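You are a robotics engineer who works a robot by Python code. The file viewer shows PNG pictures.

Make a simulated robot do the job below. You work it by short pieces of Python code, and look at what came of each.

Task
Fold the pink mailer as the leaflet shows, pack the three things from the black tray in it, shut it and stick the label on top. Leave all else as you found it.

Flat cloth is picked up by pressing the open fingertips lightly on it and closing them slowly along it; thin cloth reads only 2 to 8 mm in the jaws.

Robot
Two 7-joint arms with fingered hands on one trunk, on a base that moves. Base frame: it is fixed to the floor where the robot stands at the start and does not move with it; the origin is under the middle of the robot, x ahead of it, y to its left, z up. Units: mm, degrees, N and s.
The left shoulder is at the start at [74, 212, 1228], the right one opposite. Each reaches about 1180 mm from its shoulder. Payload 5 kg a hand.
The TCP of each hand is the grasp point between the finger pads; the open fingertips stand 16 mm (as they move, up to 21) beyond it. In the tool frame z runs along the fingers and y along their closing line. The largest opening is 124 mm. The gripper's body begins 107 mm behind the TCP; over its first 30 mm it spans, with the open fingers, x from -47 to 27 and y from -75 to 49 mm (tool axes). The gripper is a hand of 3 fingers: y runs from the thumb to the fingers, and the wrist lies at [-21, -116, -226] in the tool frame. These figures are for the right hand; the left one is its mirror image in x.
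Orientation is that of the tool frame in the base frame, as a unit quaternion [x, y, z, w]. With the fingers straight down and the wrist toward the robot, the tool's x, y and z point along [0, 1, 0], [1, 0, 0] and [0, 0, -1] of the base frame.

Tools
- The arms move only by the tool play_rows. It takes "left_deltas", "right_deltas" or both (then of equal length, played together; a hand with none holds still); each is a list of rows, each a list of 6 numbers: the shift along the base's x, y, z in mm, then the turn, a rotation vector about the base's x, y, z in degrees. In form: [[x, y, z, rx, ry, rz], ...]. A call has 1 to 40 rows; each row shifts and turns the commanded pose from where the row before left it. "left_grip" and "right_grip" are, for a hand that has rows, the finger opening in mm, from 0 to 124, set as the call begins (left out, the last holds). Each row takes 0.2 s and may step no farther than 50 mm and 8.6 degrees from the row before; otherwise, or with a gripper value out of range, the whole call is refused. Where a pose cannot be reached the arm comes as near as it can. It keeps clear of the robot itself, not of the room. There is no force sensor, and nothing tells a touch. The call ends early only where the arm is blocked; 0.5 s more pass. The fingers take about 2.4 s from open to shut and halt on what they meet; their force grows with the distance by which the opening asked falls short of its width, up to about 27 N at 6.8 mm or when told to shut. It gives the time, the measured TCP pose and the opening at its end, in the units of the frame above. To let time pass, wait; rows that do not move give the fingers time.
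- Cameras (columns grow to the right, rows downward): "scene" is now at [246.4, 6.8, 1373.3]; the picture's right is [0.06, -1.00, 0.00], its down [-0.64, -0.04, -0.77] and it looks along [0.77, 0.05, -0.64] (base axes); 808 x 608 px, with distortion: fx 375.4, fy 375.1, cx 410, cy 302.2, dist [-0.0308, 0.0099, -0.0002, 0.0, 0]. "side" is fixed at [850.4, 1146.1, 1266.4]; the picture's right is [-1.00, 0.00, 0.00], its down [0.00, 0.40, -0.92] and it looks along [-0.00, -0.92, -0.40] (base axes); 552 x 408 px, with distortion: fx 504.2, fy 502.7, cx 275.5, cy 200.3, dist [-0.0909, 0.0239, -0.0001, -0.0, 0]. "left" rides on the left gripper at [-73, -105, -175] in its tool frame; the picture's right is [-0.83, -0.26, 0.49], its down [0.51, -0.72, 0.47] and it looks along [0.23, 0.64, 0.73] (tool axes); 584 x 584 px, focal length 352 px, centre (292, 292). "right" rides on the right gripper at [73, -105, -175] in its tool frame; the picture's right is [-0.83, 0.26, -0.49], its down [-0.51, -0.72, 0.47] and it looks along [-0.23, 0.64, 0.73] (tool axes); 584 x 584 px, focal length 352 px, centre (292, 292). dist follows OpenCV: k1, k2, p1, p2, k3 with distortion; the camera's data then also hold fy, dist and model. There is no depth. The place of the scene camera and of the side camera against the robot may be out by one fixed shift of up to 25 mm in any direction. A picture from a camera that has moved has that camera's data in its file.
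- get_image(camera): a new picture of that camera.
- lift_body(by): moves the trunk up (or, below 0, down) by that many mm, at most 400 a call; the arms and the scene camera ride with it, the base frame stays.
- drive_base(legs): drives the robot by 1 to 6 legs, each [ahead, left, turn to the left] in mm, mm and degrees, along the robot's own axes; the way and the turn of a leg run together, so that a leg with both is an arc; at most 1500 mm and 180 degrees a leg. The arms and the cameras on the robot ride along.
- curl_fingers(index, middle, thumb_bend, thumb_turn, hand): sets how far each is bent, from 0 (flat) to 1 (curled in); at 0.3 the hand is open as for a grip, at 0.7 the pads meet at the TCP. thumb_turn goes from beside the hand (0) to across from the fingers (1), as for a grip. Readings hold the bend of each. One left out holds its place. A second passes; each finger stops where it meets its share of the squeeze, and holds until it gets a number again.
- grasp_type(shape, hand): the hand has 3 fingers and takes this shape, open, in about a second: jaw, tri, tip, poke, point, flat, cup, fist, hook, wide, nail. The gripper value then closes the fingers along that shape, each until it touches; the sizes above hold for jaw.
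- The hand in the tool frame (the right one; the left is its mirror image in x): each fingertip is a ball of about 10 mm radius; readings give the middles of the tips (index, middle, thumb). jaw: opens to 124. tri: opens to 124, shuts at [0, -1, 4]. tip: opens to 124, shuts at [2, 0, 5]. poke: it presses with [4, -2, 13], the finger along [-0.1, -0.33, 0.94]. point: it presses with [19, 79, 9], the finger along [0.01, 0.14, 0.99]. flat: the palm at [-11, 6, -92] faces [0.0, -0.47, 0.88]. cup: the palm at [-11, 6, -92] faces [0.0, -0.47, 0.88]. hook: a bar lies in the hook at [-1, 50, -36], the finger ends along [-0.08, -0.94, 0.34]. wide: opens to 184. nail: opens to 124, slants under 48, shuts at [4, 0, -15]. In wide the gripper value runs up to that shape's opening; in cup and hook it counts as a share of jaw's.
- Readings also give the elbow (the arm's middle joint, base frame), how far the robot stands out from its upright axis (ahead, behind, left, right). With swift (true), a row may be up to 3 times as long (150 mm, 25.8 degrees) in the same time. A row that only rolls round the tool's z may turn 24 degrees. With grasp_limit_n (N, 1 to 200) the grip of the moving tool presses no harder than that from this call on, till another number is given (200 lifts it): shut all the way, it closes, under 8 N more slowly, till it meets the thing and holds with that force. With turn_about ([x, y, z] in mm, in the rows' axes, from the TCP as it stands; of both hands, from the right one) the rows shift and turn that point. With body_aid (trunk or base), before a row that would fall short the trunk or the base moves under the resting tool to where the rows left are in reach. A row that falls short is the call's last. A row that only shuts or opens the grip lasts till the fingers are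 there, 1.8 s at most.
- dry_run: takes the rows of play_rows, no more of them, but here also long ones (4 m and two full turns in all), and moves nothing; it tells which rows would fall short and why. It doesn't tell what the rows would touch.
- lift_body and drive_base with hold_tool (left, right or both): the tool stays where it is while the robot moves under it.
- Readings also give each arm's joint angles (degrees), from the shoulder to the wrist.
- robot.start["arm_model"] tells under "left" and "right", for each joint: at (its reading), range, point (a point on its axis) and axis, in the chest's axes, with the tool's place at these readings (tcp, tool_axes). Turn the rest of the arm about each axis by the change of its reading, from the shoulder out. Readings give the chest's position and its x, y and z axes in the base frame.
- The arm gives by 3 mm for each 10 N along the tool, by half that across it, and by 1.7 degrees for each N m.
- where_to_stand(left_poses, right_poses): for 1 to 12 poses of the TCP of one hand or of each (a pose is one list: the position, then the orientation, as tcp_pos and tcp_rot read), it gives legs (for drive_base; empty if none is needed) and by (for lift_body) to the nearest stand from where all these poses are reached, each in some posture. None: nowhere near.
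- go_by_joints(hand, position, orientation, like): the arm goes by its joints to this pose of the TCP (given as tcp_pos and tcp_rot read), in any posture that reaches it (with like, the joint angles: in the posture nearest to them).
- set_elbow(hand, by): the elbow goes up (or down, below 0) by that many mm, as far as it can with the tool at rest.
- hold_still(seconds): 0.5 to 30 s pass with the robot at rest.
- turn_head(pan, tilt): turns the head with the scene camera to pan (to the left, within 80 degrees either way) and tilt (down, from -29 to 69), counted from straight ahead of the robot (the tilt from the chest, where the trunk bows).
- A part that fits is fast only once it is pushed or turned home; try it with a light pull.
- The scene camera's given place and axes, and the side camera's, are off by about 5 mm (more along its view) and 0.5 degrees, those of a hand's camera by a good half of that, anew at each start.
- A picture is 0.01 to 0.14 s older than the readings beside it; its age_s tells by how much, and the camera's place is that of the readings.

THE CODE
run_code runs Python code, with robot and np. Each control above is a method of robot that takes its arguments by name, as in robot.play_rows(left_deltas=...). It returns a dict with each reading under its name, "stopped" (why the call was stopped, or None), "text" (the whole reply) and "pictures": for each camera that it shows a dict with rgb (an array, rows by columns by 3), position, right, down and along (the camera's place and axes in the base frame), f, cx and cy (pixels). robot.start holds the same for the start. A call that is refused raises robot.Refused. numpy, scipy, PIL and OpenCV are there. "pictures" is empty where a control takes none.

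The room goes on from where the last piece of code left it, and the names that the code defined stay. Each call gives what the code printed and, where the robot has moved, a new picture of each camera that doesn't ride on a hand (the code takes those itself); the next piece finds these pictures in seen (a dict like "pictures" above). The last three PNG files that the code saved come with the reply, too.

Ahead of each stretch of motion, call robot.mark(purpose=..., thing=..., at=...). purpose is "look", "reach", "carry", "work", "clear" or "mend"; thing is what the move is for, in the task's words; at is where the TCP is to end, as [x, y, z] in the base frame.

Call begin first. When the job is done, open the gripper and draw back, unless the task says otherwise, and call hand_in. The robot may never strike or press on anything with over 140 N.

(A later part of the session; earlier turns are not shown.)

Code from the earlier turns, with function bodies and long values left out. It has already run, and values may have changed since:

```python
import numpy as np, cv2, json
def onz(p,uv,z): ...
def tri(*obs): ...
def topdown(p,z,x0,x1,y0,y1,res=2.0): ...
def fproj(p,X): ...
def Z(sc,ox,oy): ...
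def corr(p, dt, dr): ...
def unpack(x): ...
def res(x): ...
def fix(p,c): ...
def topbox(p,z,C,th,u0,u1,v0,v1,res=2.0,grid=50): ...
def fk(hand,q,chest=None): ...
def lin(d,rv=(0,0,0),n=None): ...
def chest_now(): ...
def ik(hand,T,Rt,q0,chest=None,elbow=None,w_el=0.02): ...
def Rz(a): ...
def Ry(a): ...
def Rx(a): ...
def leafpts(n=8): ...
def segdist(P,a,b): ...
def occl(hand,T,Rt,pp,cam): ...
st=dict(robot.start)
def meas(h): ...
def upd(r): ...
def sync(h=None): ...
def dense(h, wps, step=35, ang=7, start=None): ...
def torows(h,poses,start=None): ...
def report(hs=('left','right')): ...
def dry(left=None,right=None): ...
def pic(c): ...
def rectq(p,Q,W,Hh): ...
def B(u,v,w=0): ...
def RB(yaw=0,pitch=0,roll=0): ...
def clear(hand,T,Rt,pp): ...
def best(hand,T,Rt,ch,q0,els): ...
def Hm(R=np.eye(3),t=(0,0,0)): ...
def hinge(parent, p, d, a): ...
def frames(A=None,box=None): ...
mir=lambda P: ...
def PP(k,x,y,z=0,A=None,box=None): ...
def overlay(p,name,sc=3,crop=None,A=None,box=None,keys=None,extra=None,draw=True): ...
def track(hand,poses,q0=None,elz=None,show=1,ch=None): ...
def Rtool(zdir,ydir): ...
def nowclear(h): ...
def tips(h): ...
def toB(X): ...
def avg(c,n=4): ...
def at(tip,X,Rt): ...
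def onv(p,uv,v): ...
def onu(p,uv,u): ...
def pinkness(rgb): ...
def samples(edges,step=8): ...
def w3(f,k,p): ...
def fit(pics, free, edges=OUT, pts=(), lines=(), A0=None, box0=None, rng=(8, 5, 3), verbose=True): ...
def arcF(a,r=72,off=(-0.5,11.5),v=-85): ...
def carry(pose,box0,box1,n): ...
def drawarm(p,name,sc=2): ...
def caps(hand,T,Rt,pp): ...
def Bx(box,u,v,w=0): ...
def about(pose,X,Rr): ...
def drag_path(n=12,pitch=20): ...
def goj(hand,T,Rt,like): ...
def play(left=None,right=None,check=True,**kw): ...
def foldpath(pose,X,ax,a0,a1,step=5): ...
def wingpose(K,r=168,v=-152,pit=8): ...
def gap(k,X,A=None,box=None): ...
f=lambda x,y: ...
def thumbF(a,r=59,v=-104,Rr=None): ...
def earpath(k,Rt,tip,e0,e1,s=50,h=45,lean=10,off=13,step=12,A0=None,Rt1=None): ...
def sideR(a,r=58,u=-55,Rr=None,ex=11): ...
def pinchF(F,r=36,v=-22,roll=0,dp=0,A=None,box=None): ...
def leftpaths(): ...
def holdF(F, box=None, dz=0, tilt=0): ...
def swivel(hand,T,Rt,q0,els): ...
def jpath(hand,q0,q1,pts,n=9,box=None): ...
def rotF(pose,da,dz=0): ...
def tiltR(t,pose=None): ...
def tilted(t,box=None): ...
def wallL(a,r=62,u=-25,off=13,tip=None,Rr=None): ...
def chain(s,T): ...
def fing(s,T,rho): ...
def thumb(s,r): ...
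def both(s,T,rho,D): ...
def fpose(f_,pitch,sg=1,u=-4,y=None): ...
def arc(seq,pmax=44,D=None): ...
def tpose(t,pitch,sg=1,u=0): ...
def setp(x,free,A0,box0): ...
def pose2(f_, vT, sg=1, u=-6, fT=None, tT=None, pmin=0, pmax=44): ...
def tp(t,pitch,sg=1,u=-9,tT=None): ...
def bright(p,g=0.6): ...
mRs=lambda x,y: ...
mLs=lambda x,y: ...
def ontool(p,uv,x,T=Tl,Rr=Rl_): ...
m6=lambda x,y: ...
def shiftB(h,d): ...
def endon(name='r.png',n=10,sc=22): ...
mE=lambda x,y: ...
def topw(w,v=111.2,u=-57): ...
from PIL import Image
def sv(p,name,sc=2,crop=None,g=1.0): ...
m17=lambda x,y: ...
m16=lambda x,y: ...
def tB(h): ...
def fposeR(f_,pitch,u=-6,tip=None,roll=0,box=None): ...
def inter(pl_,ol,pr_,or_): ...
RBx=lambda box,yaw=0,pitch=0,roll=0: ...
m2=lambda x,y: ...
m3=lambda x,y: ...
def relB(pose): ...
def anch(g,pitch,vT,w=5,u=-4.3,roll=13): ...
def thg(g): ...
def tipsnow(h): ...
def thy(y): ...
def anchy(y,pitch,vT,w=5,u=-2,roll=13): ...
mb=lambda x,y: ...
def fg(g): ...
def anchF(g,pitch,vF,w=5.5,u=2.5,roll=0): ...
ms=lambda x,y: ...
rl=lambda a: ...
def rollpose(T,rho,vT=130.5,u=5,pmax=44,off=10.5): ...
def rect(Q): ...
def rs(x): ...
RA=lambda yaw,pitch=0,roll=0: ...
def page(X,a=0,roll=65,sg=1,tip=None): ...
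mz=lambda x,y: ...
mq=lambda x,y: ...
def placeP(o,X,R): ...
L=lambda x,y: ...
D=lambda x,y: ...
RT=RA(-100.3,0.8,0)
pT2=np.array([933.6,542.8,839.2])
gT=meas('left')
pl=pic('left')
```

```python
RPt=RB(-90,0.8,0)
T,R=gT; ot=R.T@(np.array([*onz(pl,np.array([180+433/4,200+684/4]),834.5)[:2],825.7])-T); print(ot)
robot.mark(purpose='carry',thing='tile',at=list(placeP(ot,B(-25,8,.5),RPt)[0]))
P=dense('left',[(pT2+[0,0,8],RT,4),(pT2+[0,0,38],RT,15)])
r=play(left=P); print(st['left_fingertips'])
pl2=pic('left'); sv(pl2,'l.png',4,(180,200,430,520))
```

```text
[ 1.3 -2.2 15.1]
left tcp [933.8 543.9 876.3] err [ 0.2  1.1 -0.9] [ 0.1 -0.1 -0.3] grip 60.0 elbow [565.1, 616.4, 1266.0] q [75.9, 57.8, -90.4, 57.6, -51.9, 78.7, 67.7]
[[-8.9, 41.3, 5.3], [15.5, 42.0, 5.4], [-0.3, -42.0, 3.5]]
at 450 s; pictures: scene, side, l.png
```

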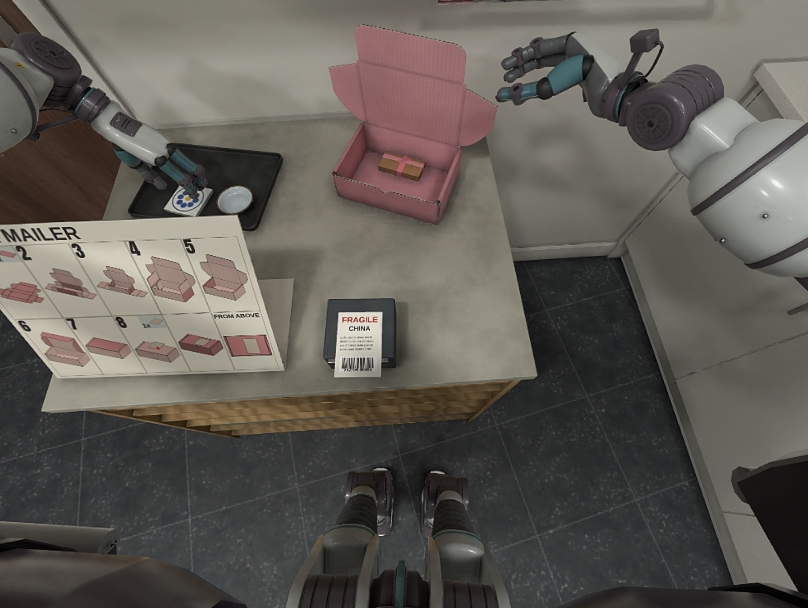

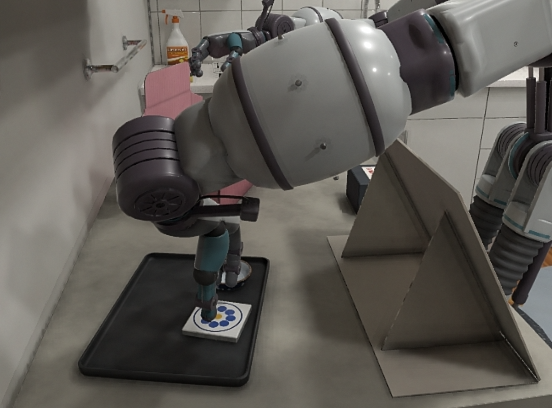

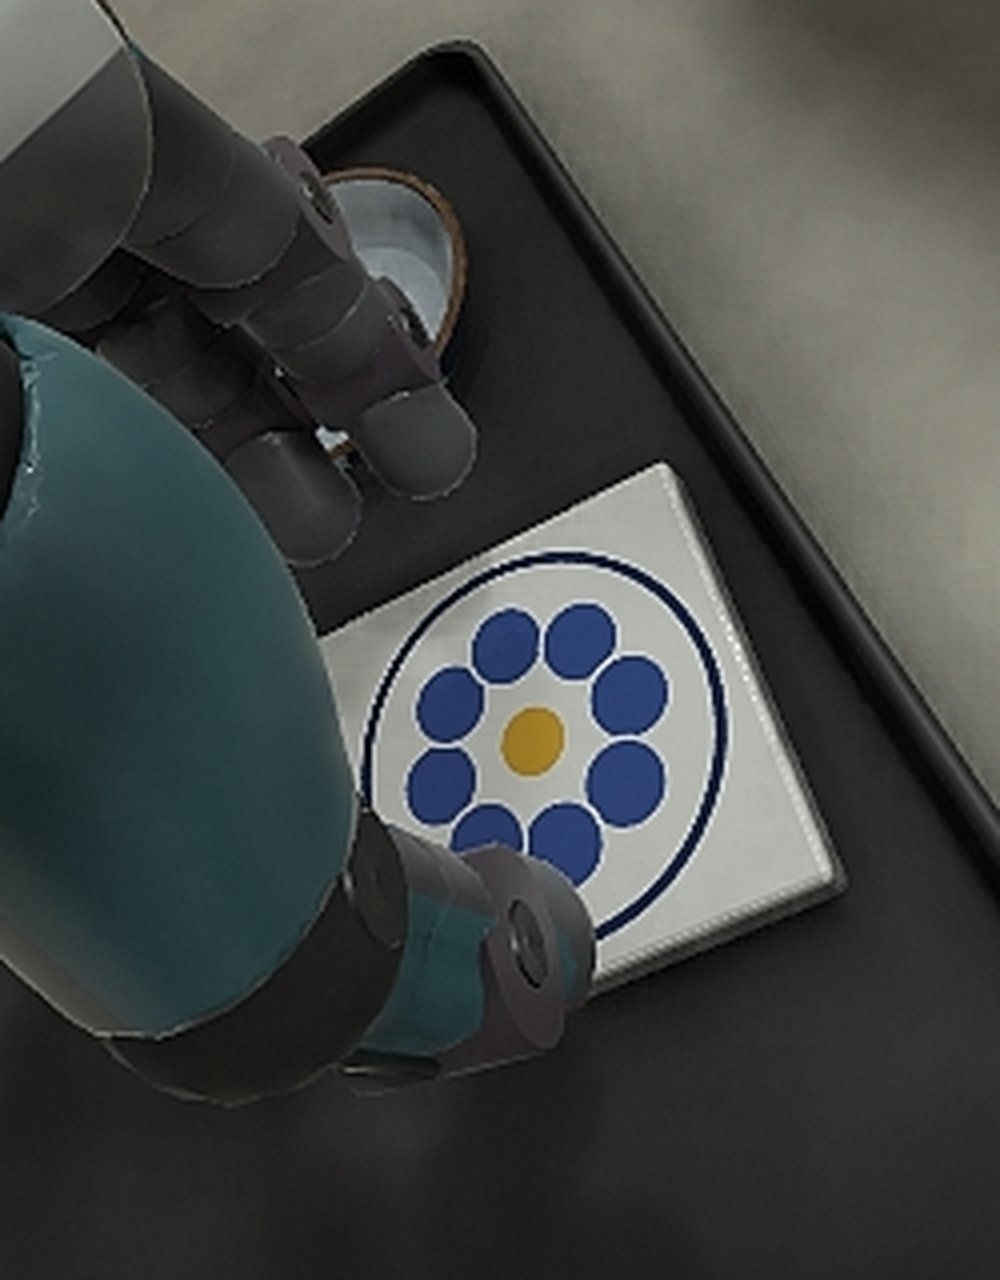

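```python
plg=pl
ps=avg('scene',8); pd=avg('side',8); pr=avg('right',4)
sv(ps,'s.png',8,(120,140,270,230),g=1.6); sv(pd,'d.png',7,(160,240,290,370),g=1.6); sv(ps,'a.png',10,(490,30,600,115),g=1.3)
print(pr['position'],pr['along'])
```

```text
[ 878.7 -223.8 1229.2] [ 0.7  0.4 -0.5]
at 450 s; pictures: s.png, d.png, a.png
```

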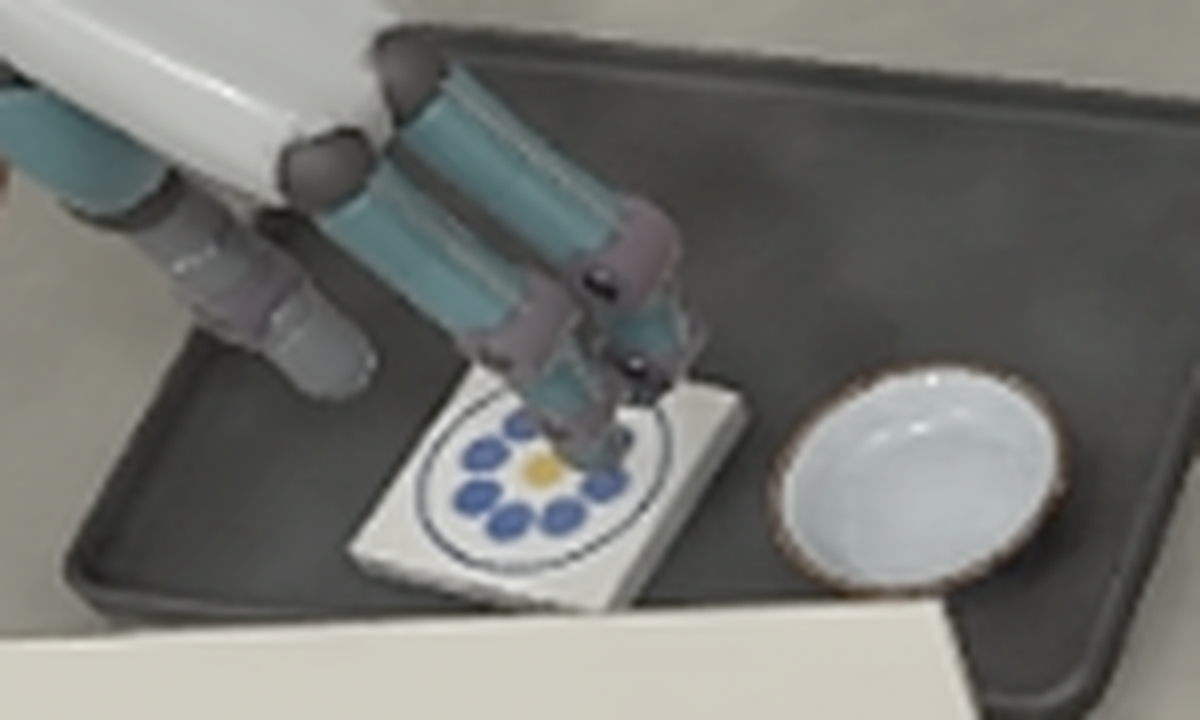

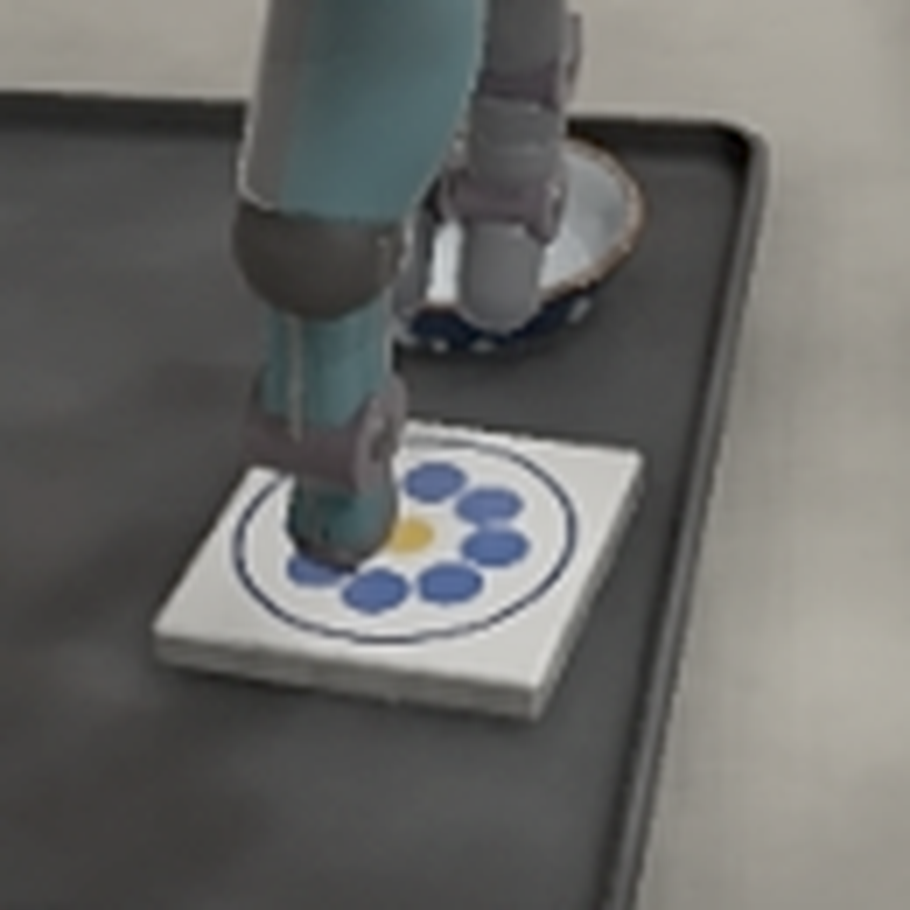

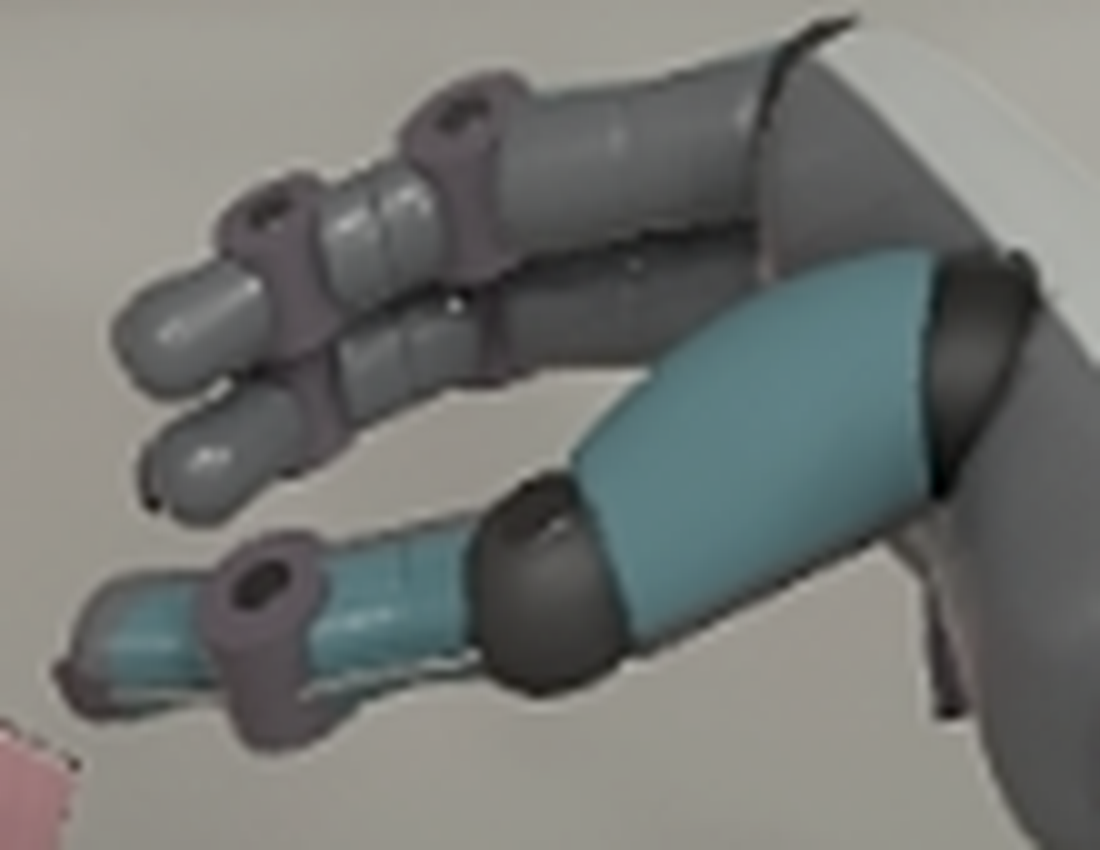

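```python
pl=avg('left',6)
def circ(p,name,sc,crop,cs,r=10,g=1.6,marks=None):
    im=(255*(np.clip(p['rgb'],0,255)/255.)**(1/g)).astype(np.uint8)[crop[1]:crop[3],crop[0]:crop[2]]
    im=cv2.resize(im,None,fx=sc,fy=sc,interpolation=cv2.INTER_CUBIC)
    T=lambda s:((s-np.array(crop[:2])+.5)*sc-.5)
    for c in cs:
        d=c-p['position']; d/=np.linalg.norm(d); a=np.cross(d,[0,0,1.]); a/=np.linalg.norm(a); b=np.cross(d,a)
        Q=np.array([c+r*(a*np.cos(t)+b*np.sin(t)) for t in np.linspace(0,2*np.pi,24,endpoint=False)])
        for e in T(fproj(p,Q)): cv2.circle(im,(int(round(e[0])),int(round(e[1]))),1,(0,255,0),-1)
    if marks is not None:
        for e in T(fproj(p,marks)): cv2.drawMarker(im,(int(round(e[0])),int(round(e[1]))),(255,0,0),cv2.MARKER_CROSS,10,1)
    Image.fromarray(im).save(name)
    return lambda x,y:np.array((crop[0]+(x+.5)/sc-.5,crop[1]+(y+.5)/sc-.5))
tp=tips('left'); print(tp)
mL=circ(pl,'l.png',5,(220,260,420,490),tp); mD=circ(pd,'d.png',12,(175,265,260,350),tp); mS=circ(ps,'s.png',14,(145,165,225,225),tp)
```

```text
[[917.5 504.9 871.5]
 [941.3 499.7 871.4]
 [941.2 585.2 872.3]]
at 450 s; pictures: l.png, d.png, s.png
```

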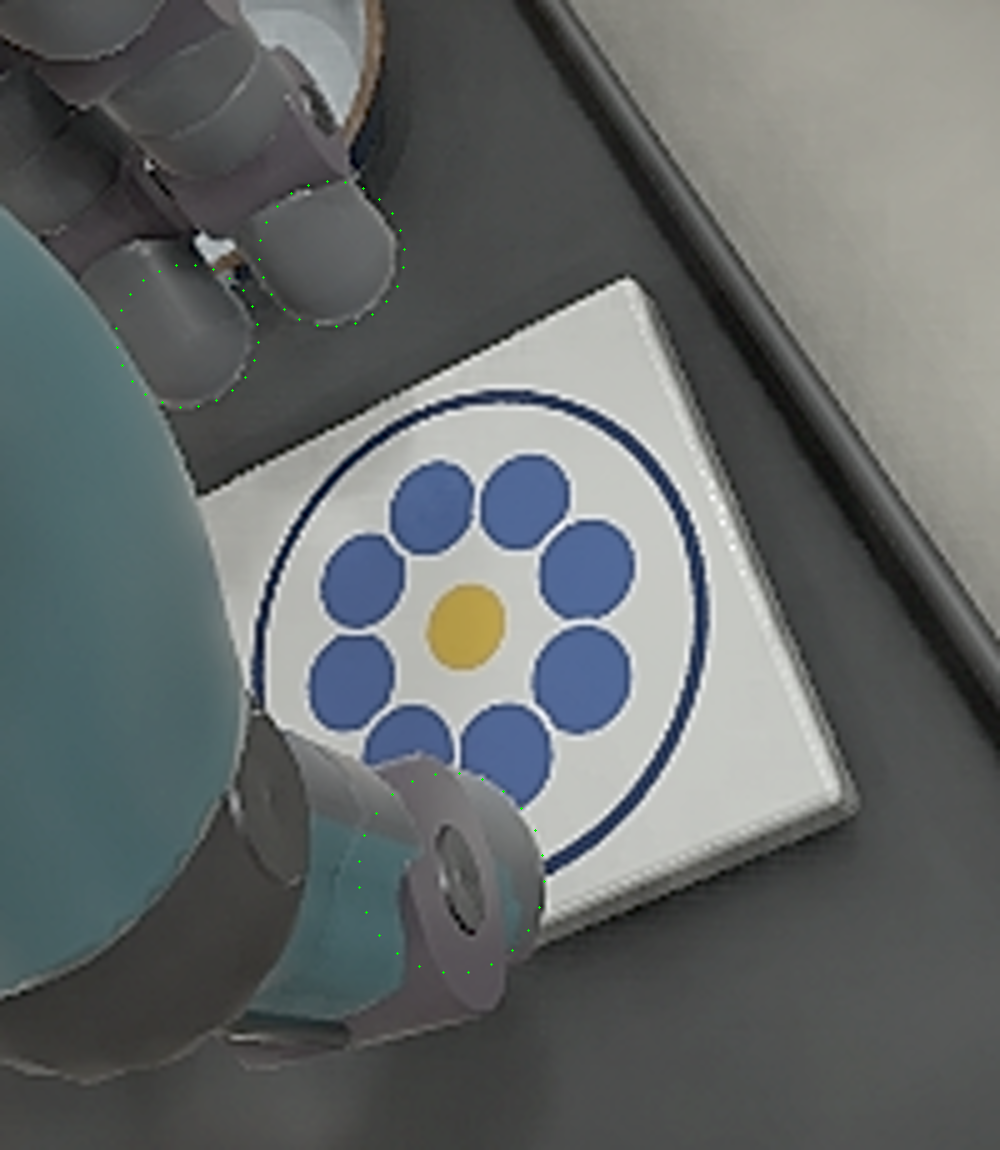

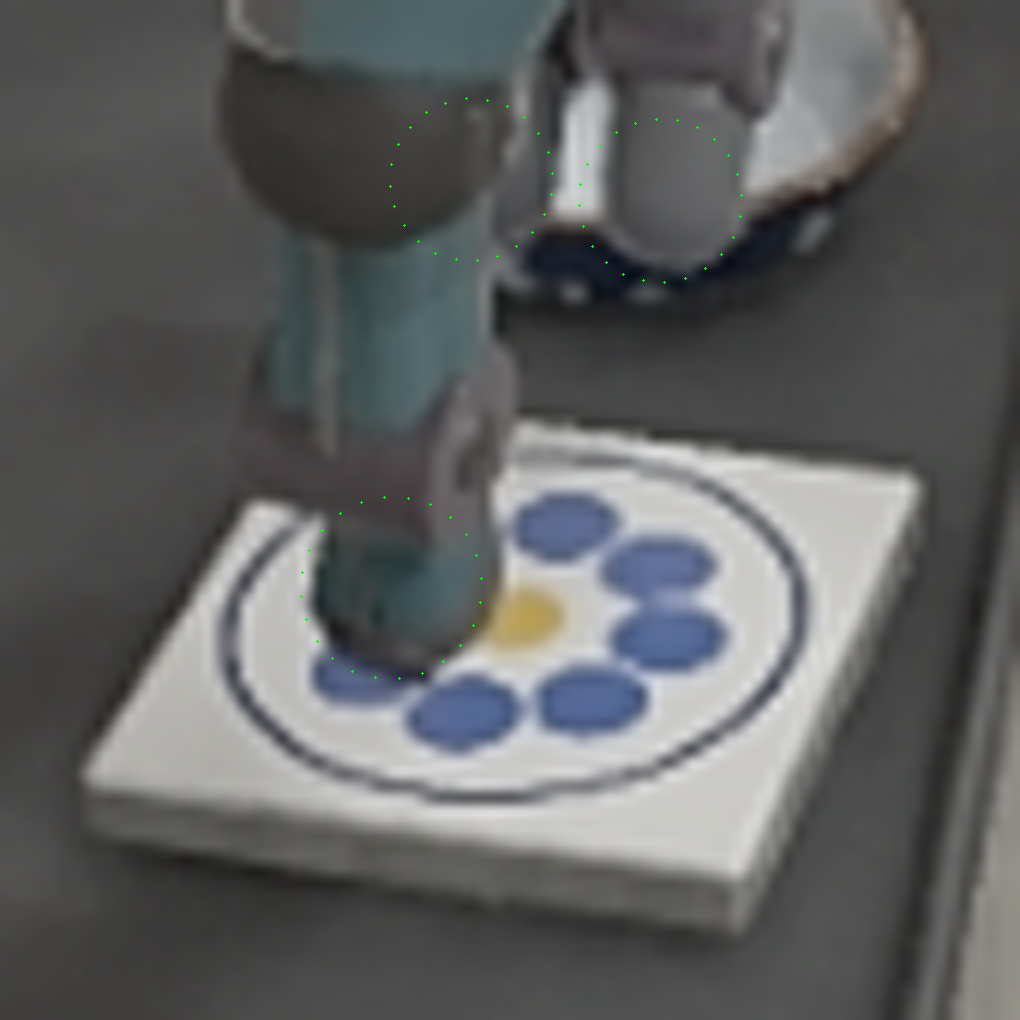

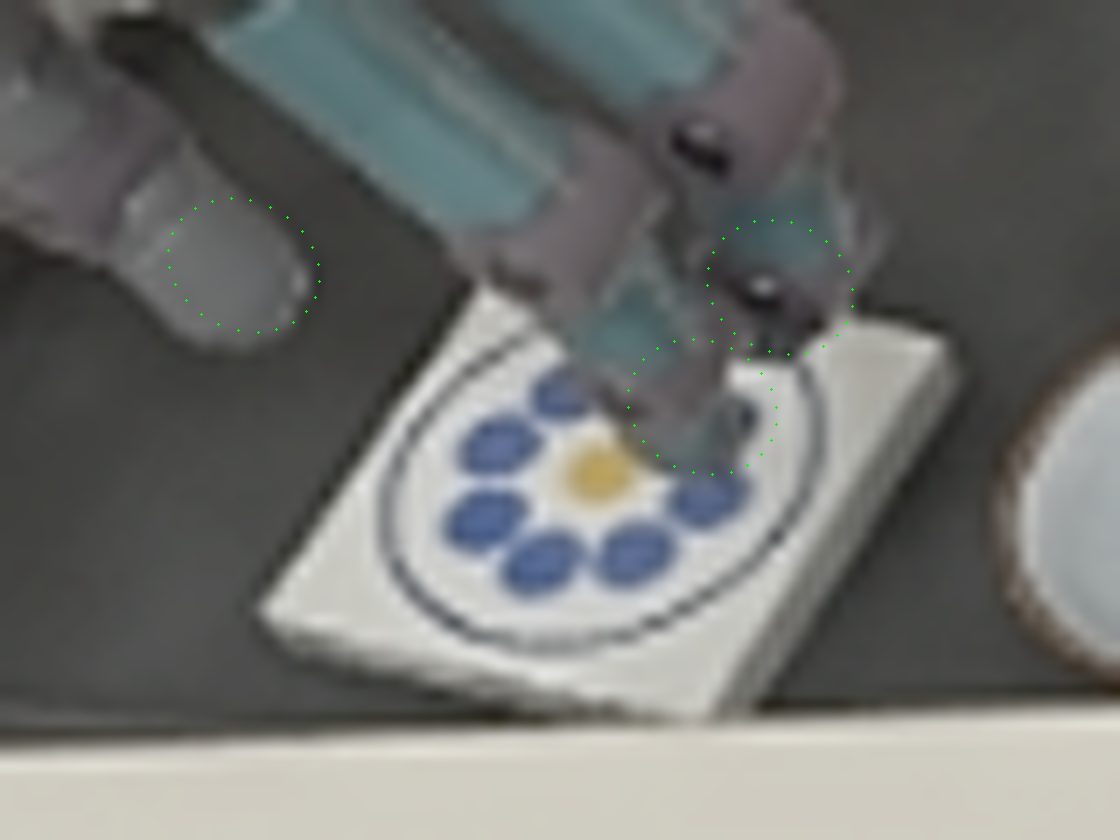

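```python
oL=lambda x,y:(pl,mL(x+3,y+2)); oD=lambda x,y:(pd,mD(x-14,y+6)); oS=lambda x,y:(ps,mS(x+22,y-3))
print('c',tri(oL(466,627),oD(520,619),oS(600,475)),tri(oL(466,627),oS(600,475)),tri(oL(466,627),oD(520,619)),tri(oD(520,619),oS(600,475)))
print('near +y corner',tri(oL(846,793),oD(744,881),oS(255,608)))
print('near -y corner',tri(oL(630,274),oD(922,476)))
print('far +y',tri(oD(80,775),oS(485,283)))
for z in (830,833,836,839):
    A_=onz(pl,mL(630+3,274+2),z);B_=onz(pl,mL(846+3,793+2),z); print(z,A_,B_,np.linalg.norm(A_-B_))
print(tri(oL(858,808),oD(738,935)))
```

```text
c (array([934.9, 542.8, 835. ]), [1.1, 0.5, 1.1]) (array([935.2, 543. , 834.3]), [1.0, 1.0]) (array([935. , 543.8, 836.6]), [0.5, 0.5]) (array([934.2, 542.6, 835. ]), [0.6, 0.6])
near +y corner (array([905. , 590.7, 834.7]), [0.4, 0.4, 0.0])
near -y corner (array([887.8, 513.8, 835.6]), [0.2, 0.2])
far +y (array([978.5, 575.4, 834.5]), [4.8, 4.8])
830 [888.2 510.  830. ] [906.  589.1 830. ] 81.10608380008998
833 [888.1 512.1 833. ] [905.6 590.1 833. ] 80.00559040271769
836 [888.  514.1 836. ] [905.3 591.1 836. ] 78.90509700534527
839 [887.9 516.2 839. ] [904.9 592.1 839. ] 77.80460360797294
(array([906. , 590.2, 826.5]), [0.3, 0.3])
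at 450 s; pictures: none, as the robot has not moved
```

```python
RT=RA(-102.5,0.6,0)
cT2=np.array([935,543,0.]); pT=cT2-RT@np.array([1.8,0,0])*[1,1,0]+[0.2,0.0,838.4]
robot.mark(purpose='mend',thing='tile',at=list(pT))
P=dense('left',[(pT+[0,1,24],RT,6),(pT+[0,1,22],RT,1),(pT+[0,1,8],RT,8),(pT+[0,0,3.5],RT,4)])
r=play(left=P,lg=92); print(tips('left'),st['left_fingertips'])
pl=pic('left'); mL=circ(pl,'l.png',5,(220,250,420,500),tips('left'))
```

```text
left tcp [933.4 544.6 841.1] err [-0.   1.2 -0.8] [ 0.1  0.  -0.1] grip 91.5 elbow [584.1, 605.1, 1255.9] q [74.5, 54.8, -92.5, 52.7, -50.7, 78.7, 62.9]
[[913.1 493.2 836.5]
 [936.6 487.8 836.3]
 [946.1 600.8 836.5]] [[-8.6, 54.6, 5.1], [15.6, 54.7, 5.2], [0.1, -57.6, 4.1]]
at 452 s; pictures: scene, side, l.png
```

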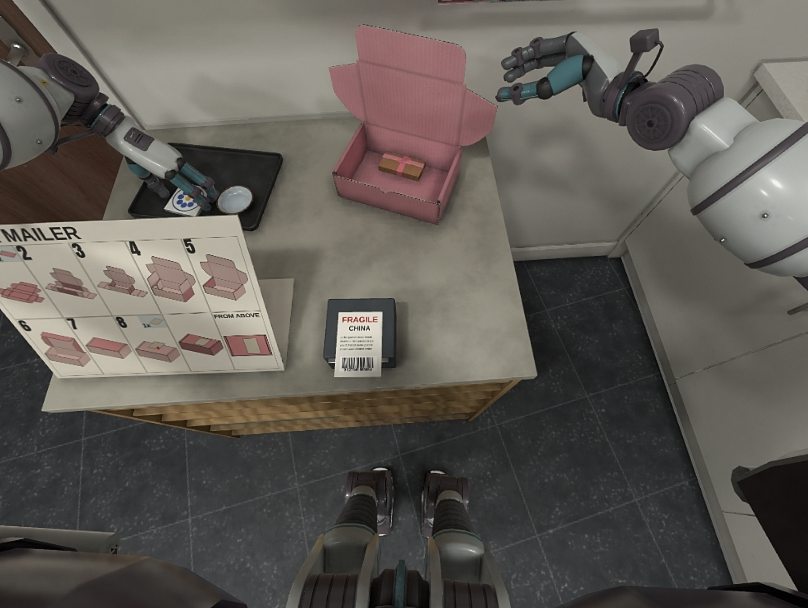

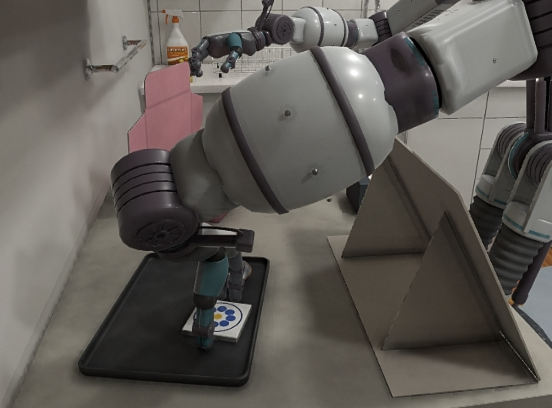

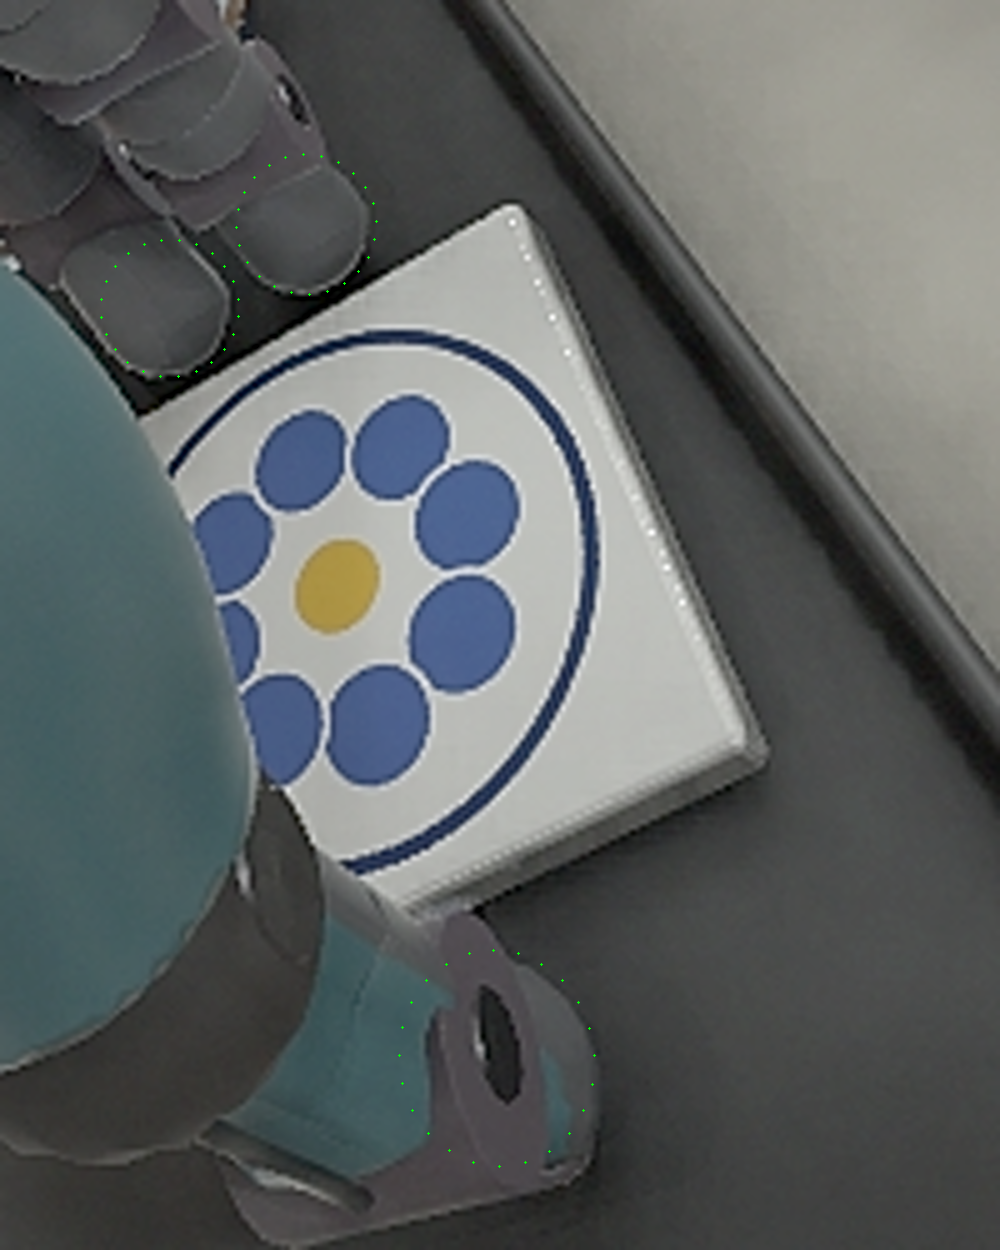

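```python
r=play(left=[(pT+[0,-0.6,3.0],RT)],lg=80,grasp_limit_n=6); print(tips('left'),st['left_fingertips'])
r=play(left=[(pT+[0,-0.6,1],RT),(pT+[0,-0.6,-1.0],RT)]); print(tips('left'),st['left_fingertips'])
r=play(left=[(pT+[0,-0.6,-1.0],RT)]*3,lg=70); print(tips('left'),st['left_fingertips'])
plg2=pic('left'); mL=circ(plg2,'l.png',5,(220,250,420,500),tips('left'))
```

```text
left tcp [933.3 543.1 841.9] err [-0.1  0.3  0.5] [ 0.1  0.  -0.1] grip 79.7 elbow [582.3, 603.5, 1253.3] q [74.5, 54.9, -92.5, 53.2, -50.8, 78.5, 63.1]
[[912.8 496.3 837.2]
 [937.6 492.1 837. ]
 [943.7 592.  837.3]] [[-9.8, 50.1, 5.1], [15.4, 48.8, 5.3], [-0.5, -50.0, 4.2]]
left tcp [933.  543.8 841.8] err [-0.4  1.   4.4] [ 0.2 -0.1 -0. ] grip 80.0 elbow [580.7, 598.5, 1250.6] q [74.3, 54.7, -92.5, 52.9, -50.8, 78.5, 62.9]
[[912.6 497.  837. ]
 [937.5 492.8 836.8]
 [943.8 593.3 837.3]] [[-9.8, 50.1, 5.1], [15.4, 48.8, 5.3], [-0.2, -50.7, 4.2]]
left tcp [933.  543.8 841.7] err [-0.4  1.   4.3] [ 0.2 -0.1  0.1] grip 75.6 elbow [580.7, 598.5, 1250.6] q [74.4, 54.8, -92.5, 53.0, -50.9, 78.4, 63.1]
[[913.4 499.2 837.2]
 [937.  493.5 837. ]
 [944.  591.4 838.1]] [[-9.6, 47.7, 4.8], [14.7, 48.2, 5.0], [0.5, -48.9, 3.3]]
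at 455 s; pictures: scene, side, l.png
```

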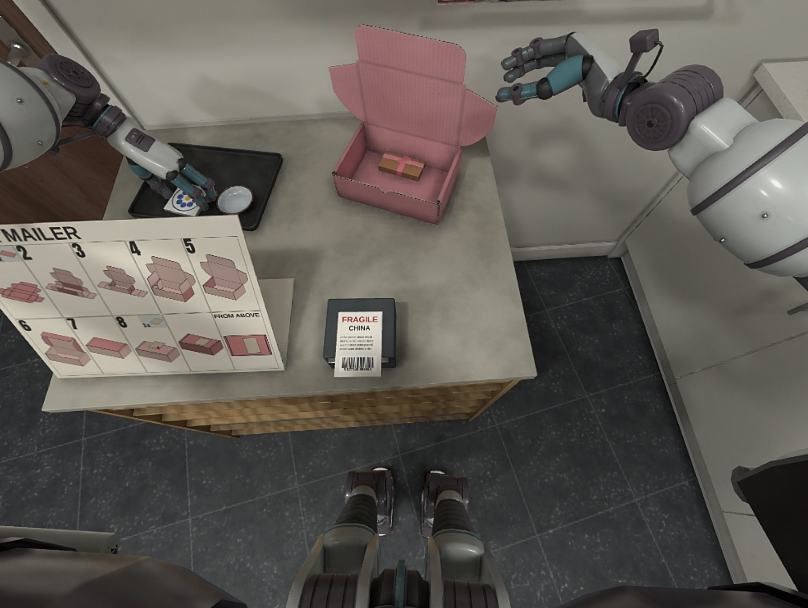

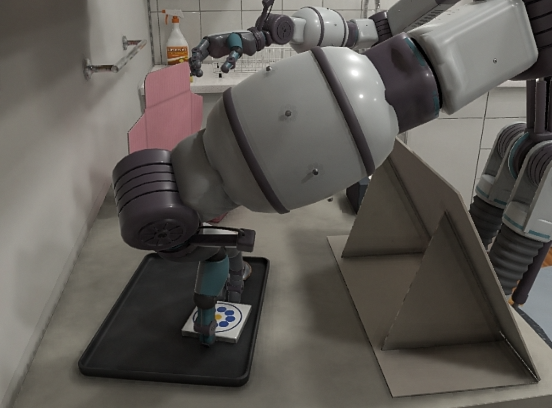

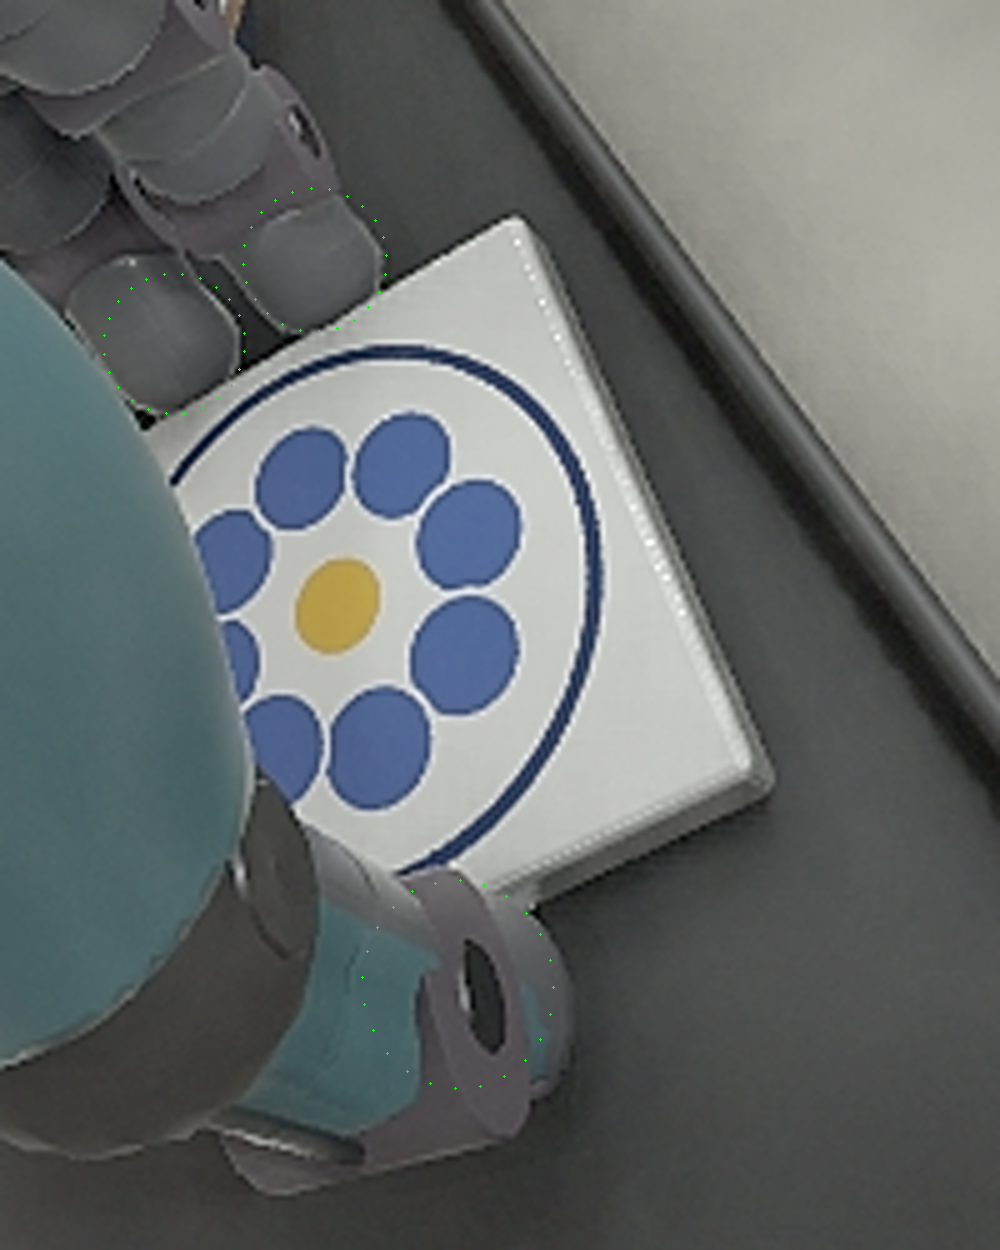

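```python
b_=pT+[0,-0.3,0]
r=play(left=[(b_+[0,0,z],RT) for z in (1,3,4.5,6,8)]); print(tips('left'),st['left_fingertips'])
pl=pic('left'); mL=circ(pl,'l.png',5,(220,250,420,500),tips('left'))
def yel(p):
    a=p['rgb'].astype(float); m=(a[...,0]>a[...,2]*1.8)&(a[...,1]>a[...,2]*1.5)&(a[...,0]>90); m[:300]=0; m[:,:240]=0; m[:,360:]=0; m[430:]=0
    ys,xs=np.nonzero(m); return np.array([xs.mean(),ys.mean(),len(xs)]).round(2)
print(yel(plg2),yel(pl),yel(plg))
```

```text
left tcp [934.1 544.8 844.9] err [ 0.7  1.7 -1.5] [0.  0.  0.1] grip 75.4 elbow [581.9, 604.3, 1257.3] q [74.7, 55.1, -92.4, 53.5, -50.9, 78.7, 63.4]
[[914.5 500.2 840.6]
 [938.1 494.5 840.4]
 [945.1 592.4 841.1]] [[-9.6, 47.7, 4.8], [14.7, 48.2, 5.0], [0.5, -48.9, 3.3]]
[287.  370.8 248. ] [287. 371. 248.] [287.5 370.6 243. ]
at 456 s; pictures: scene, side, l.png
```

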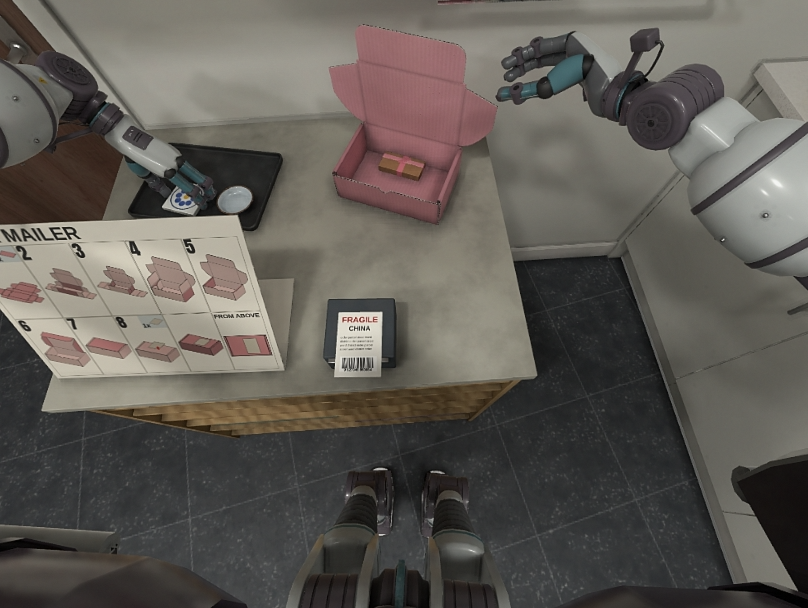

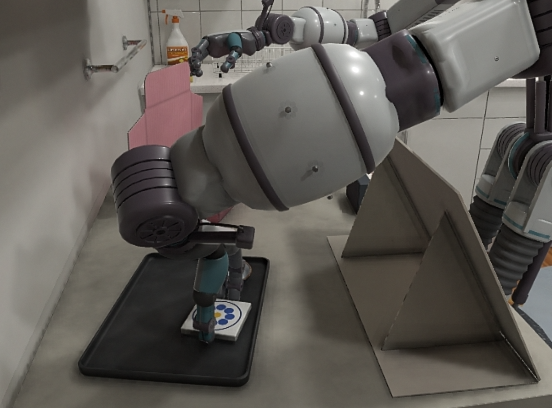

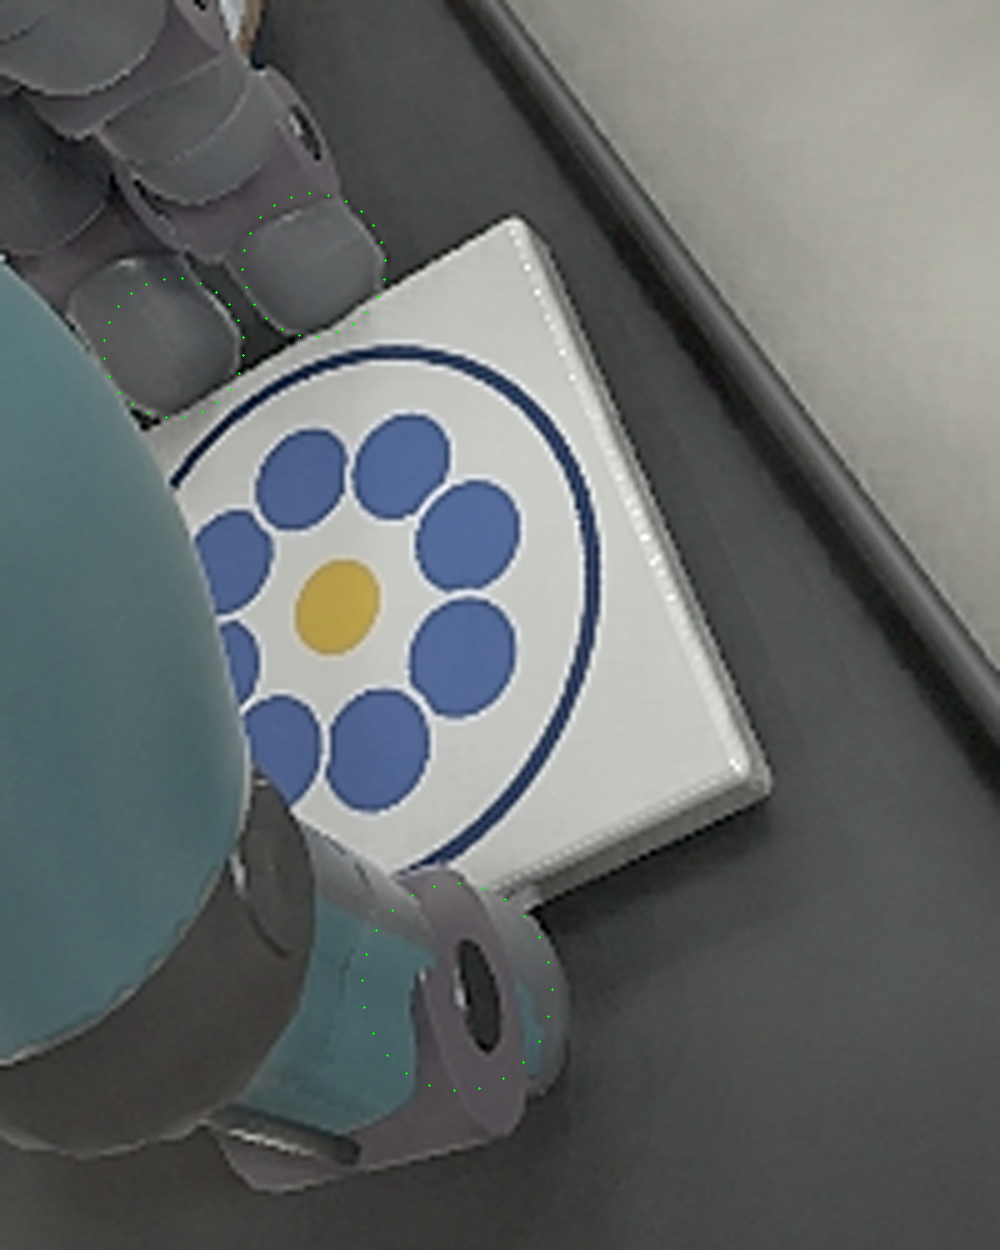

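```python
r=play(left=[(b_+[0,0,z],RT) for z in (9,10,11,12,13,14,15)]); print(st['left_fingertips'])
pl=pic('left'); mL=circ(pl,'l.png',5,(220,250,420,500),tips('left')); print(yel(pl),st['time_s'])
```

```text
left tcp [933.5 543.4 854. ] err [0.1 0.3 0.6] [ 0.  0. -0.] grip 68.6 elbow [580.2, 607.7, 1258.4] q [75.2, 55.7, -92.3, 54.6, -51.2, 78.8, 64.2]
[[-9.3, 43.9, 5.2], [15.2, 44.9, 5.1], [0.1, -45.5, 2.7]]
[299.9 378.8 241. ] 457.9
at 458 s; pictures: scene, side, l.png
```

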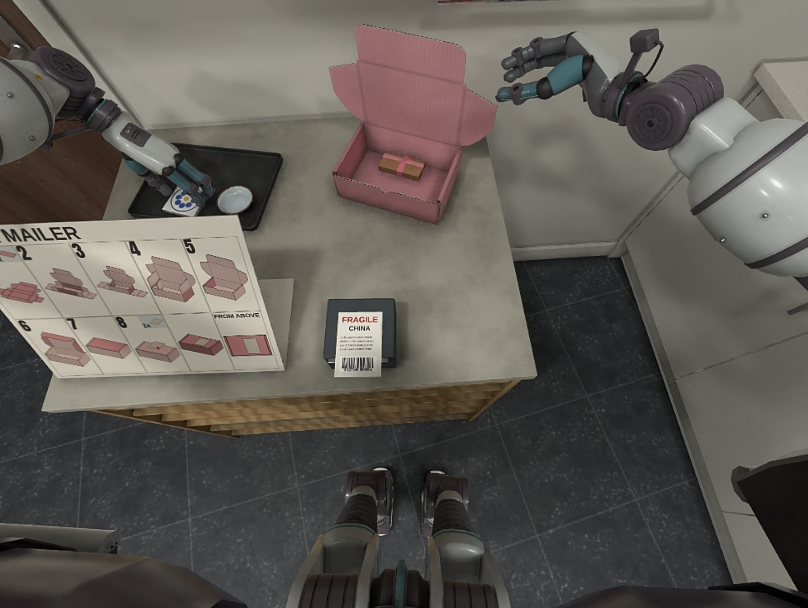

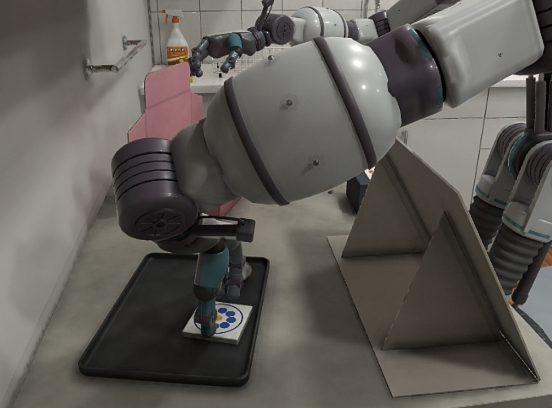

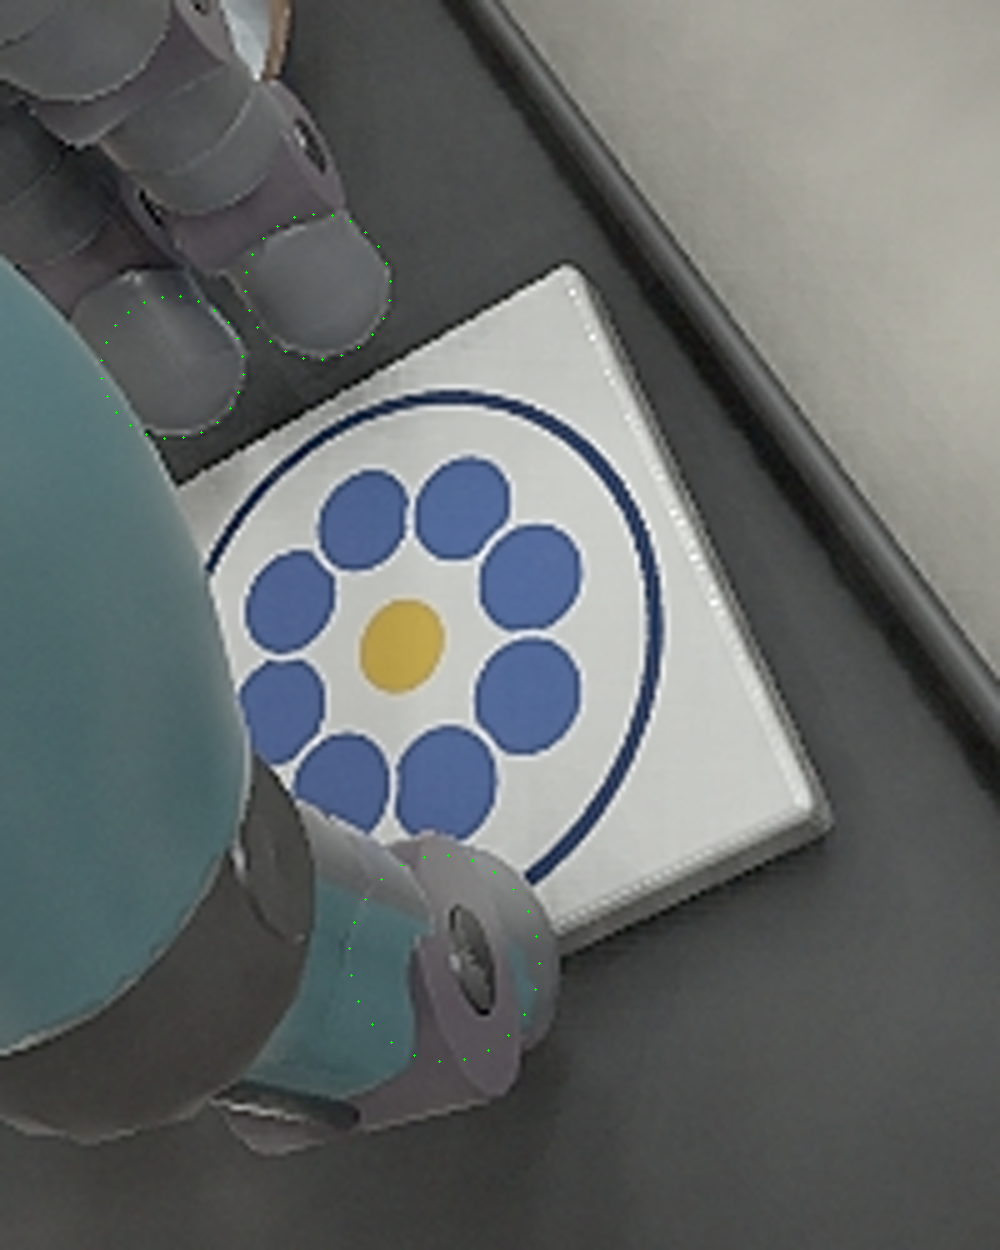

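```python
pl=avg('left',6); pd=avg('side',8); ps=avg('scene',8)
mL=circ(pl,'l.png',2.4,(150,150,584,584),[],g=1.8); mD=circ(pd,'d.png',6.5,(70,240,280,395),[],g=1.8); mS=circ(ps,'s.png',8,(120,135,290,235),[],g=1.8)
```

```text
at 458 s; pictures: l.png, d.png, s.png
```

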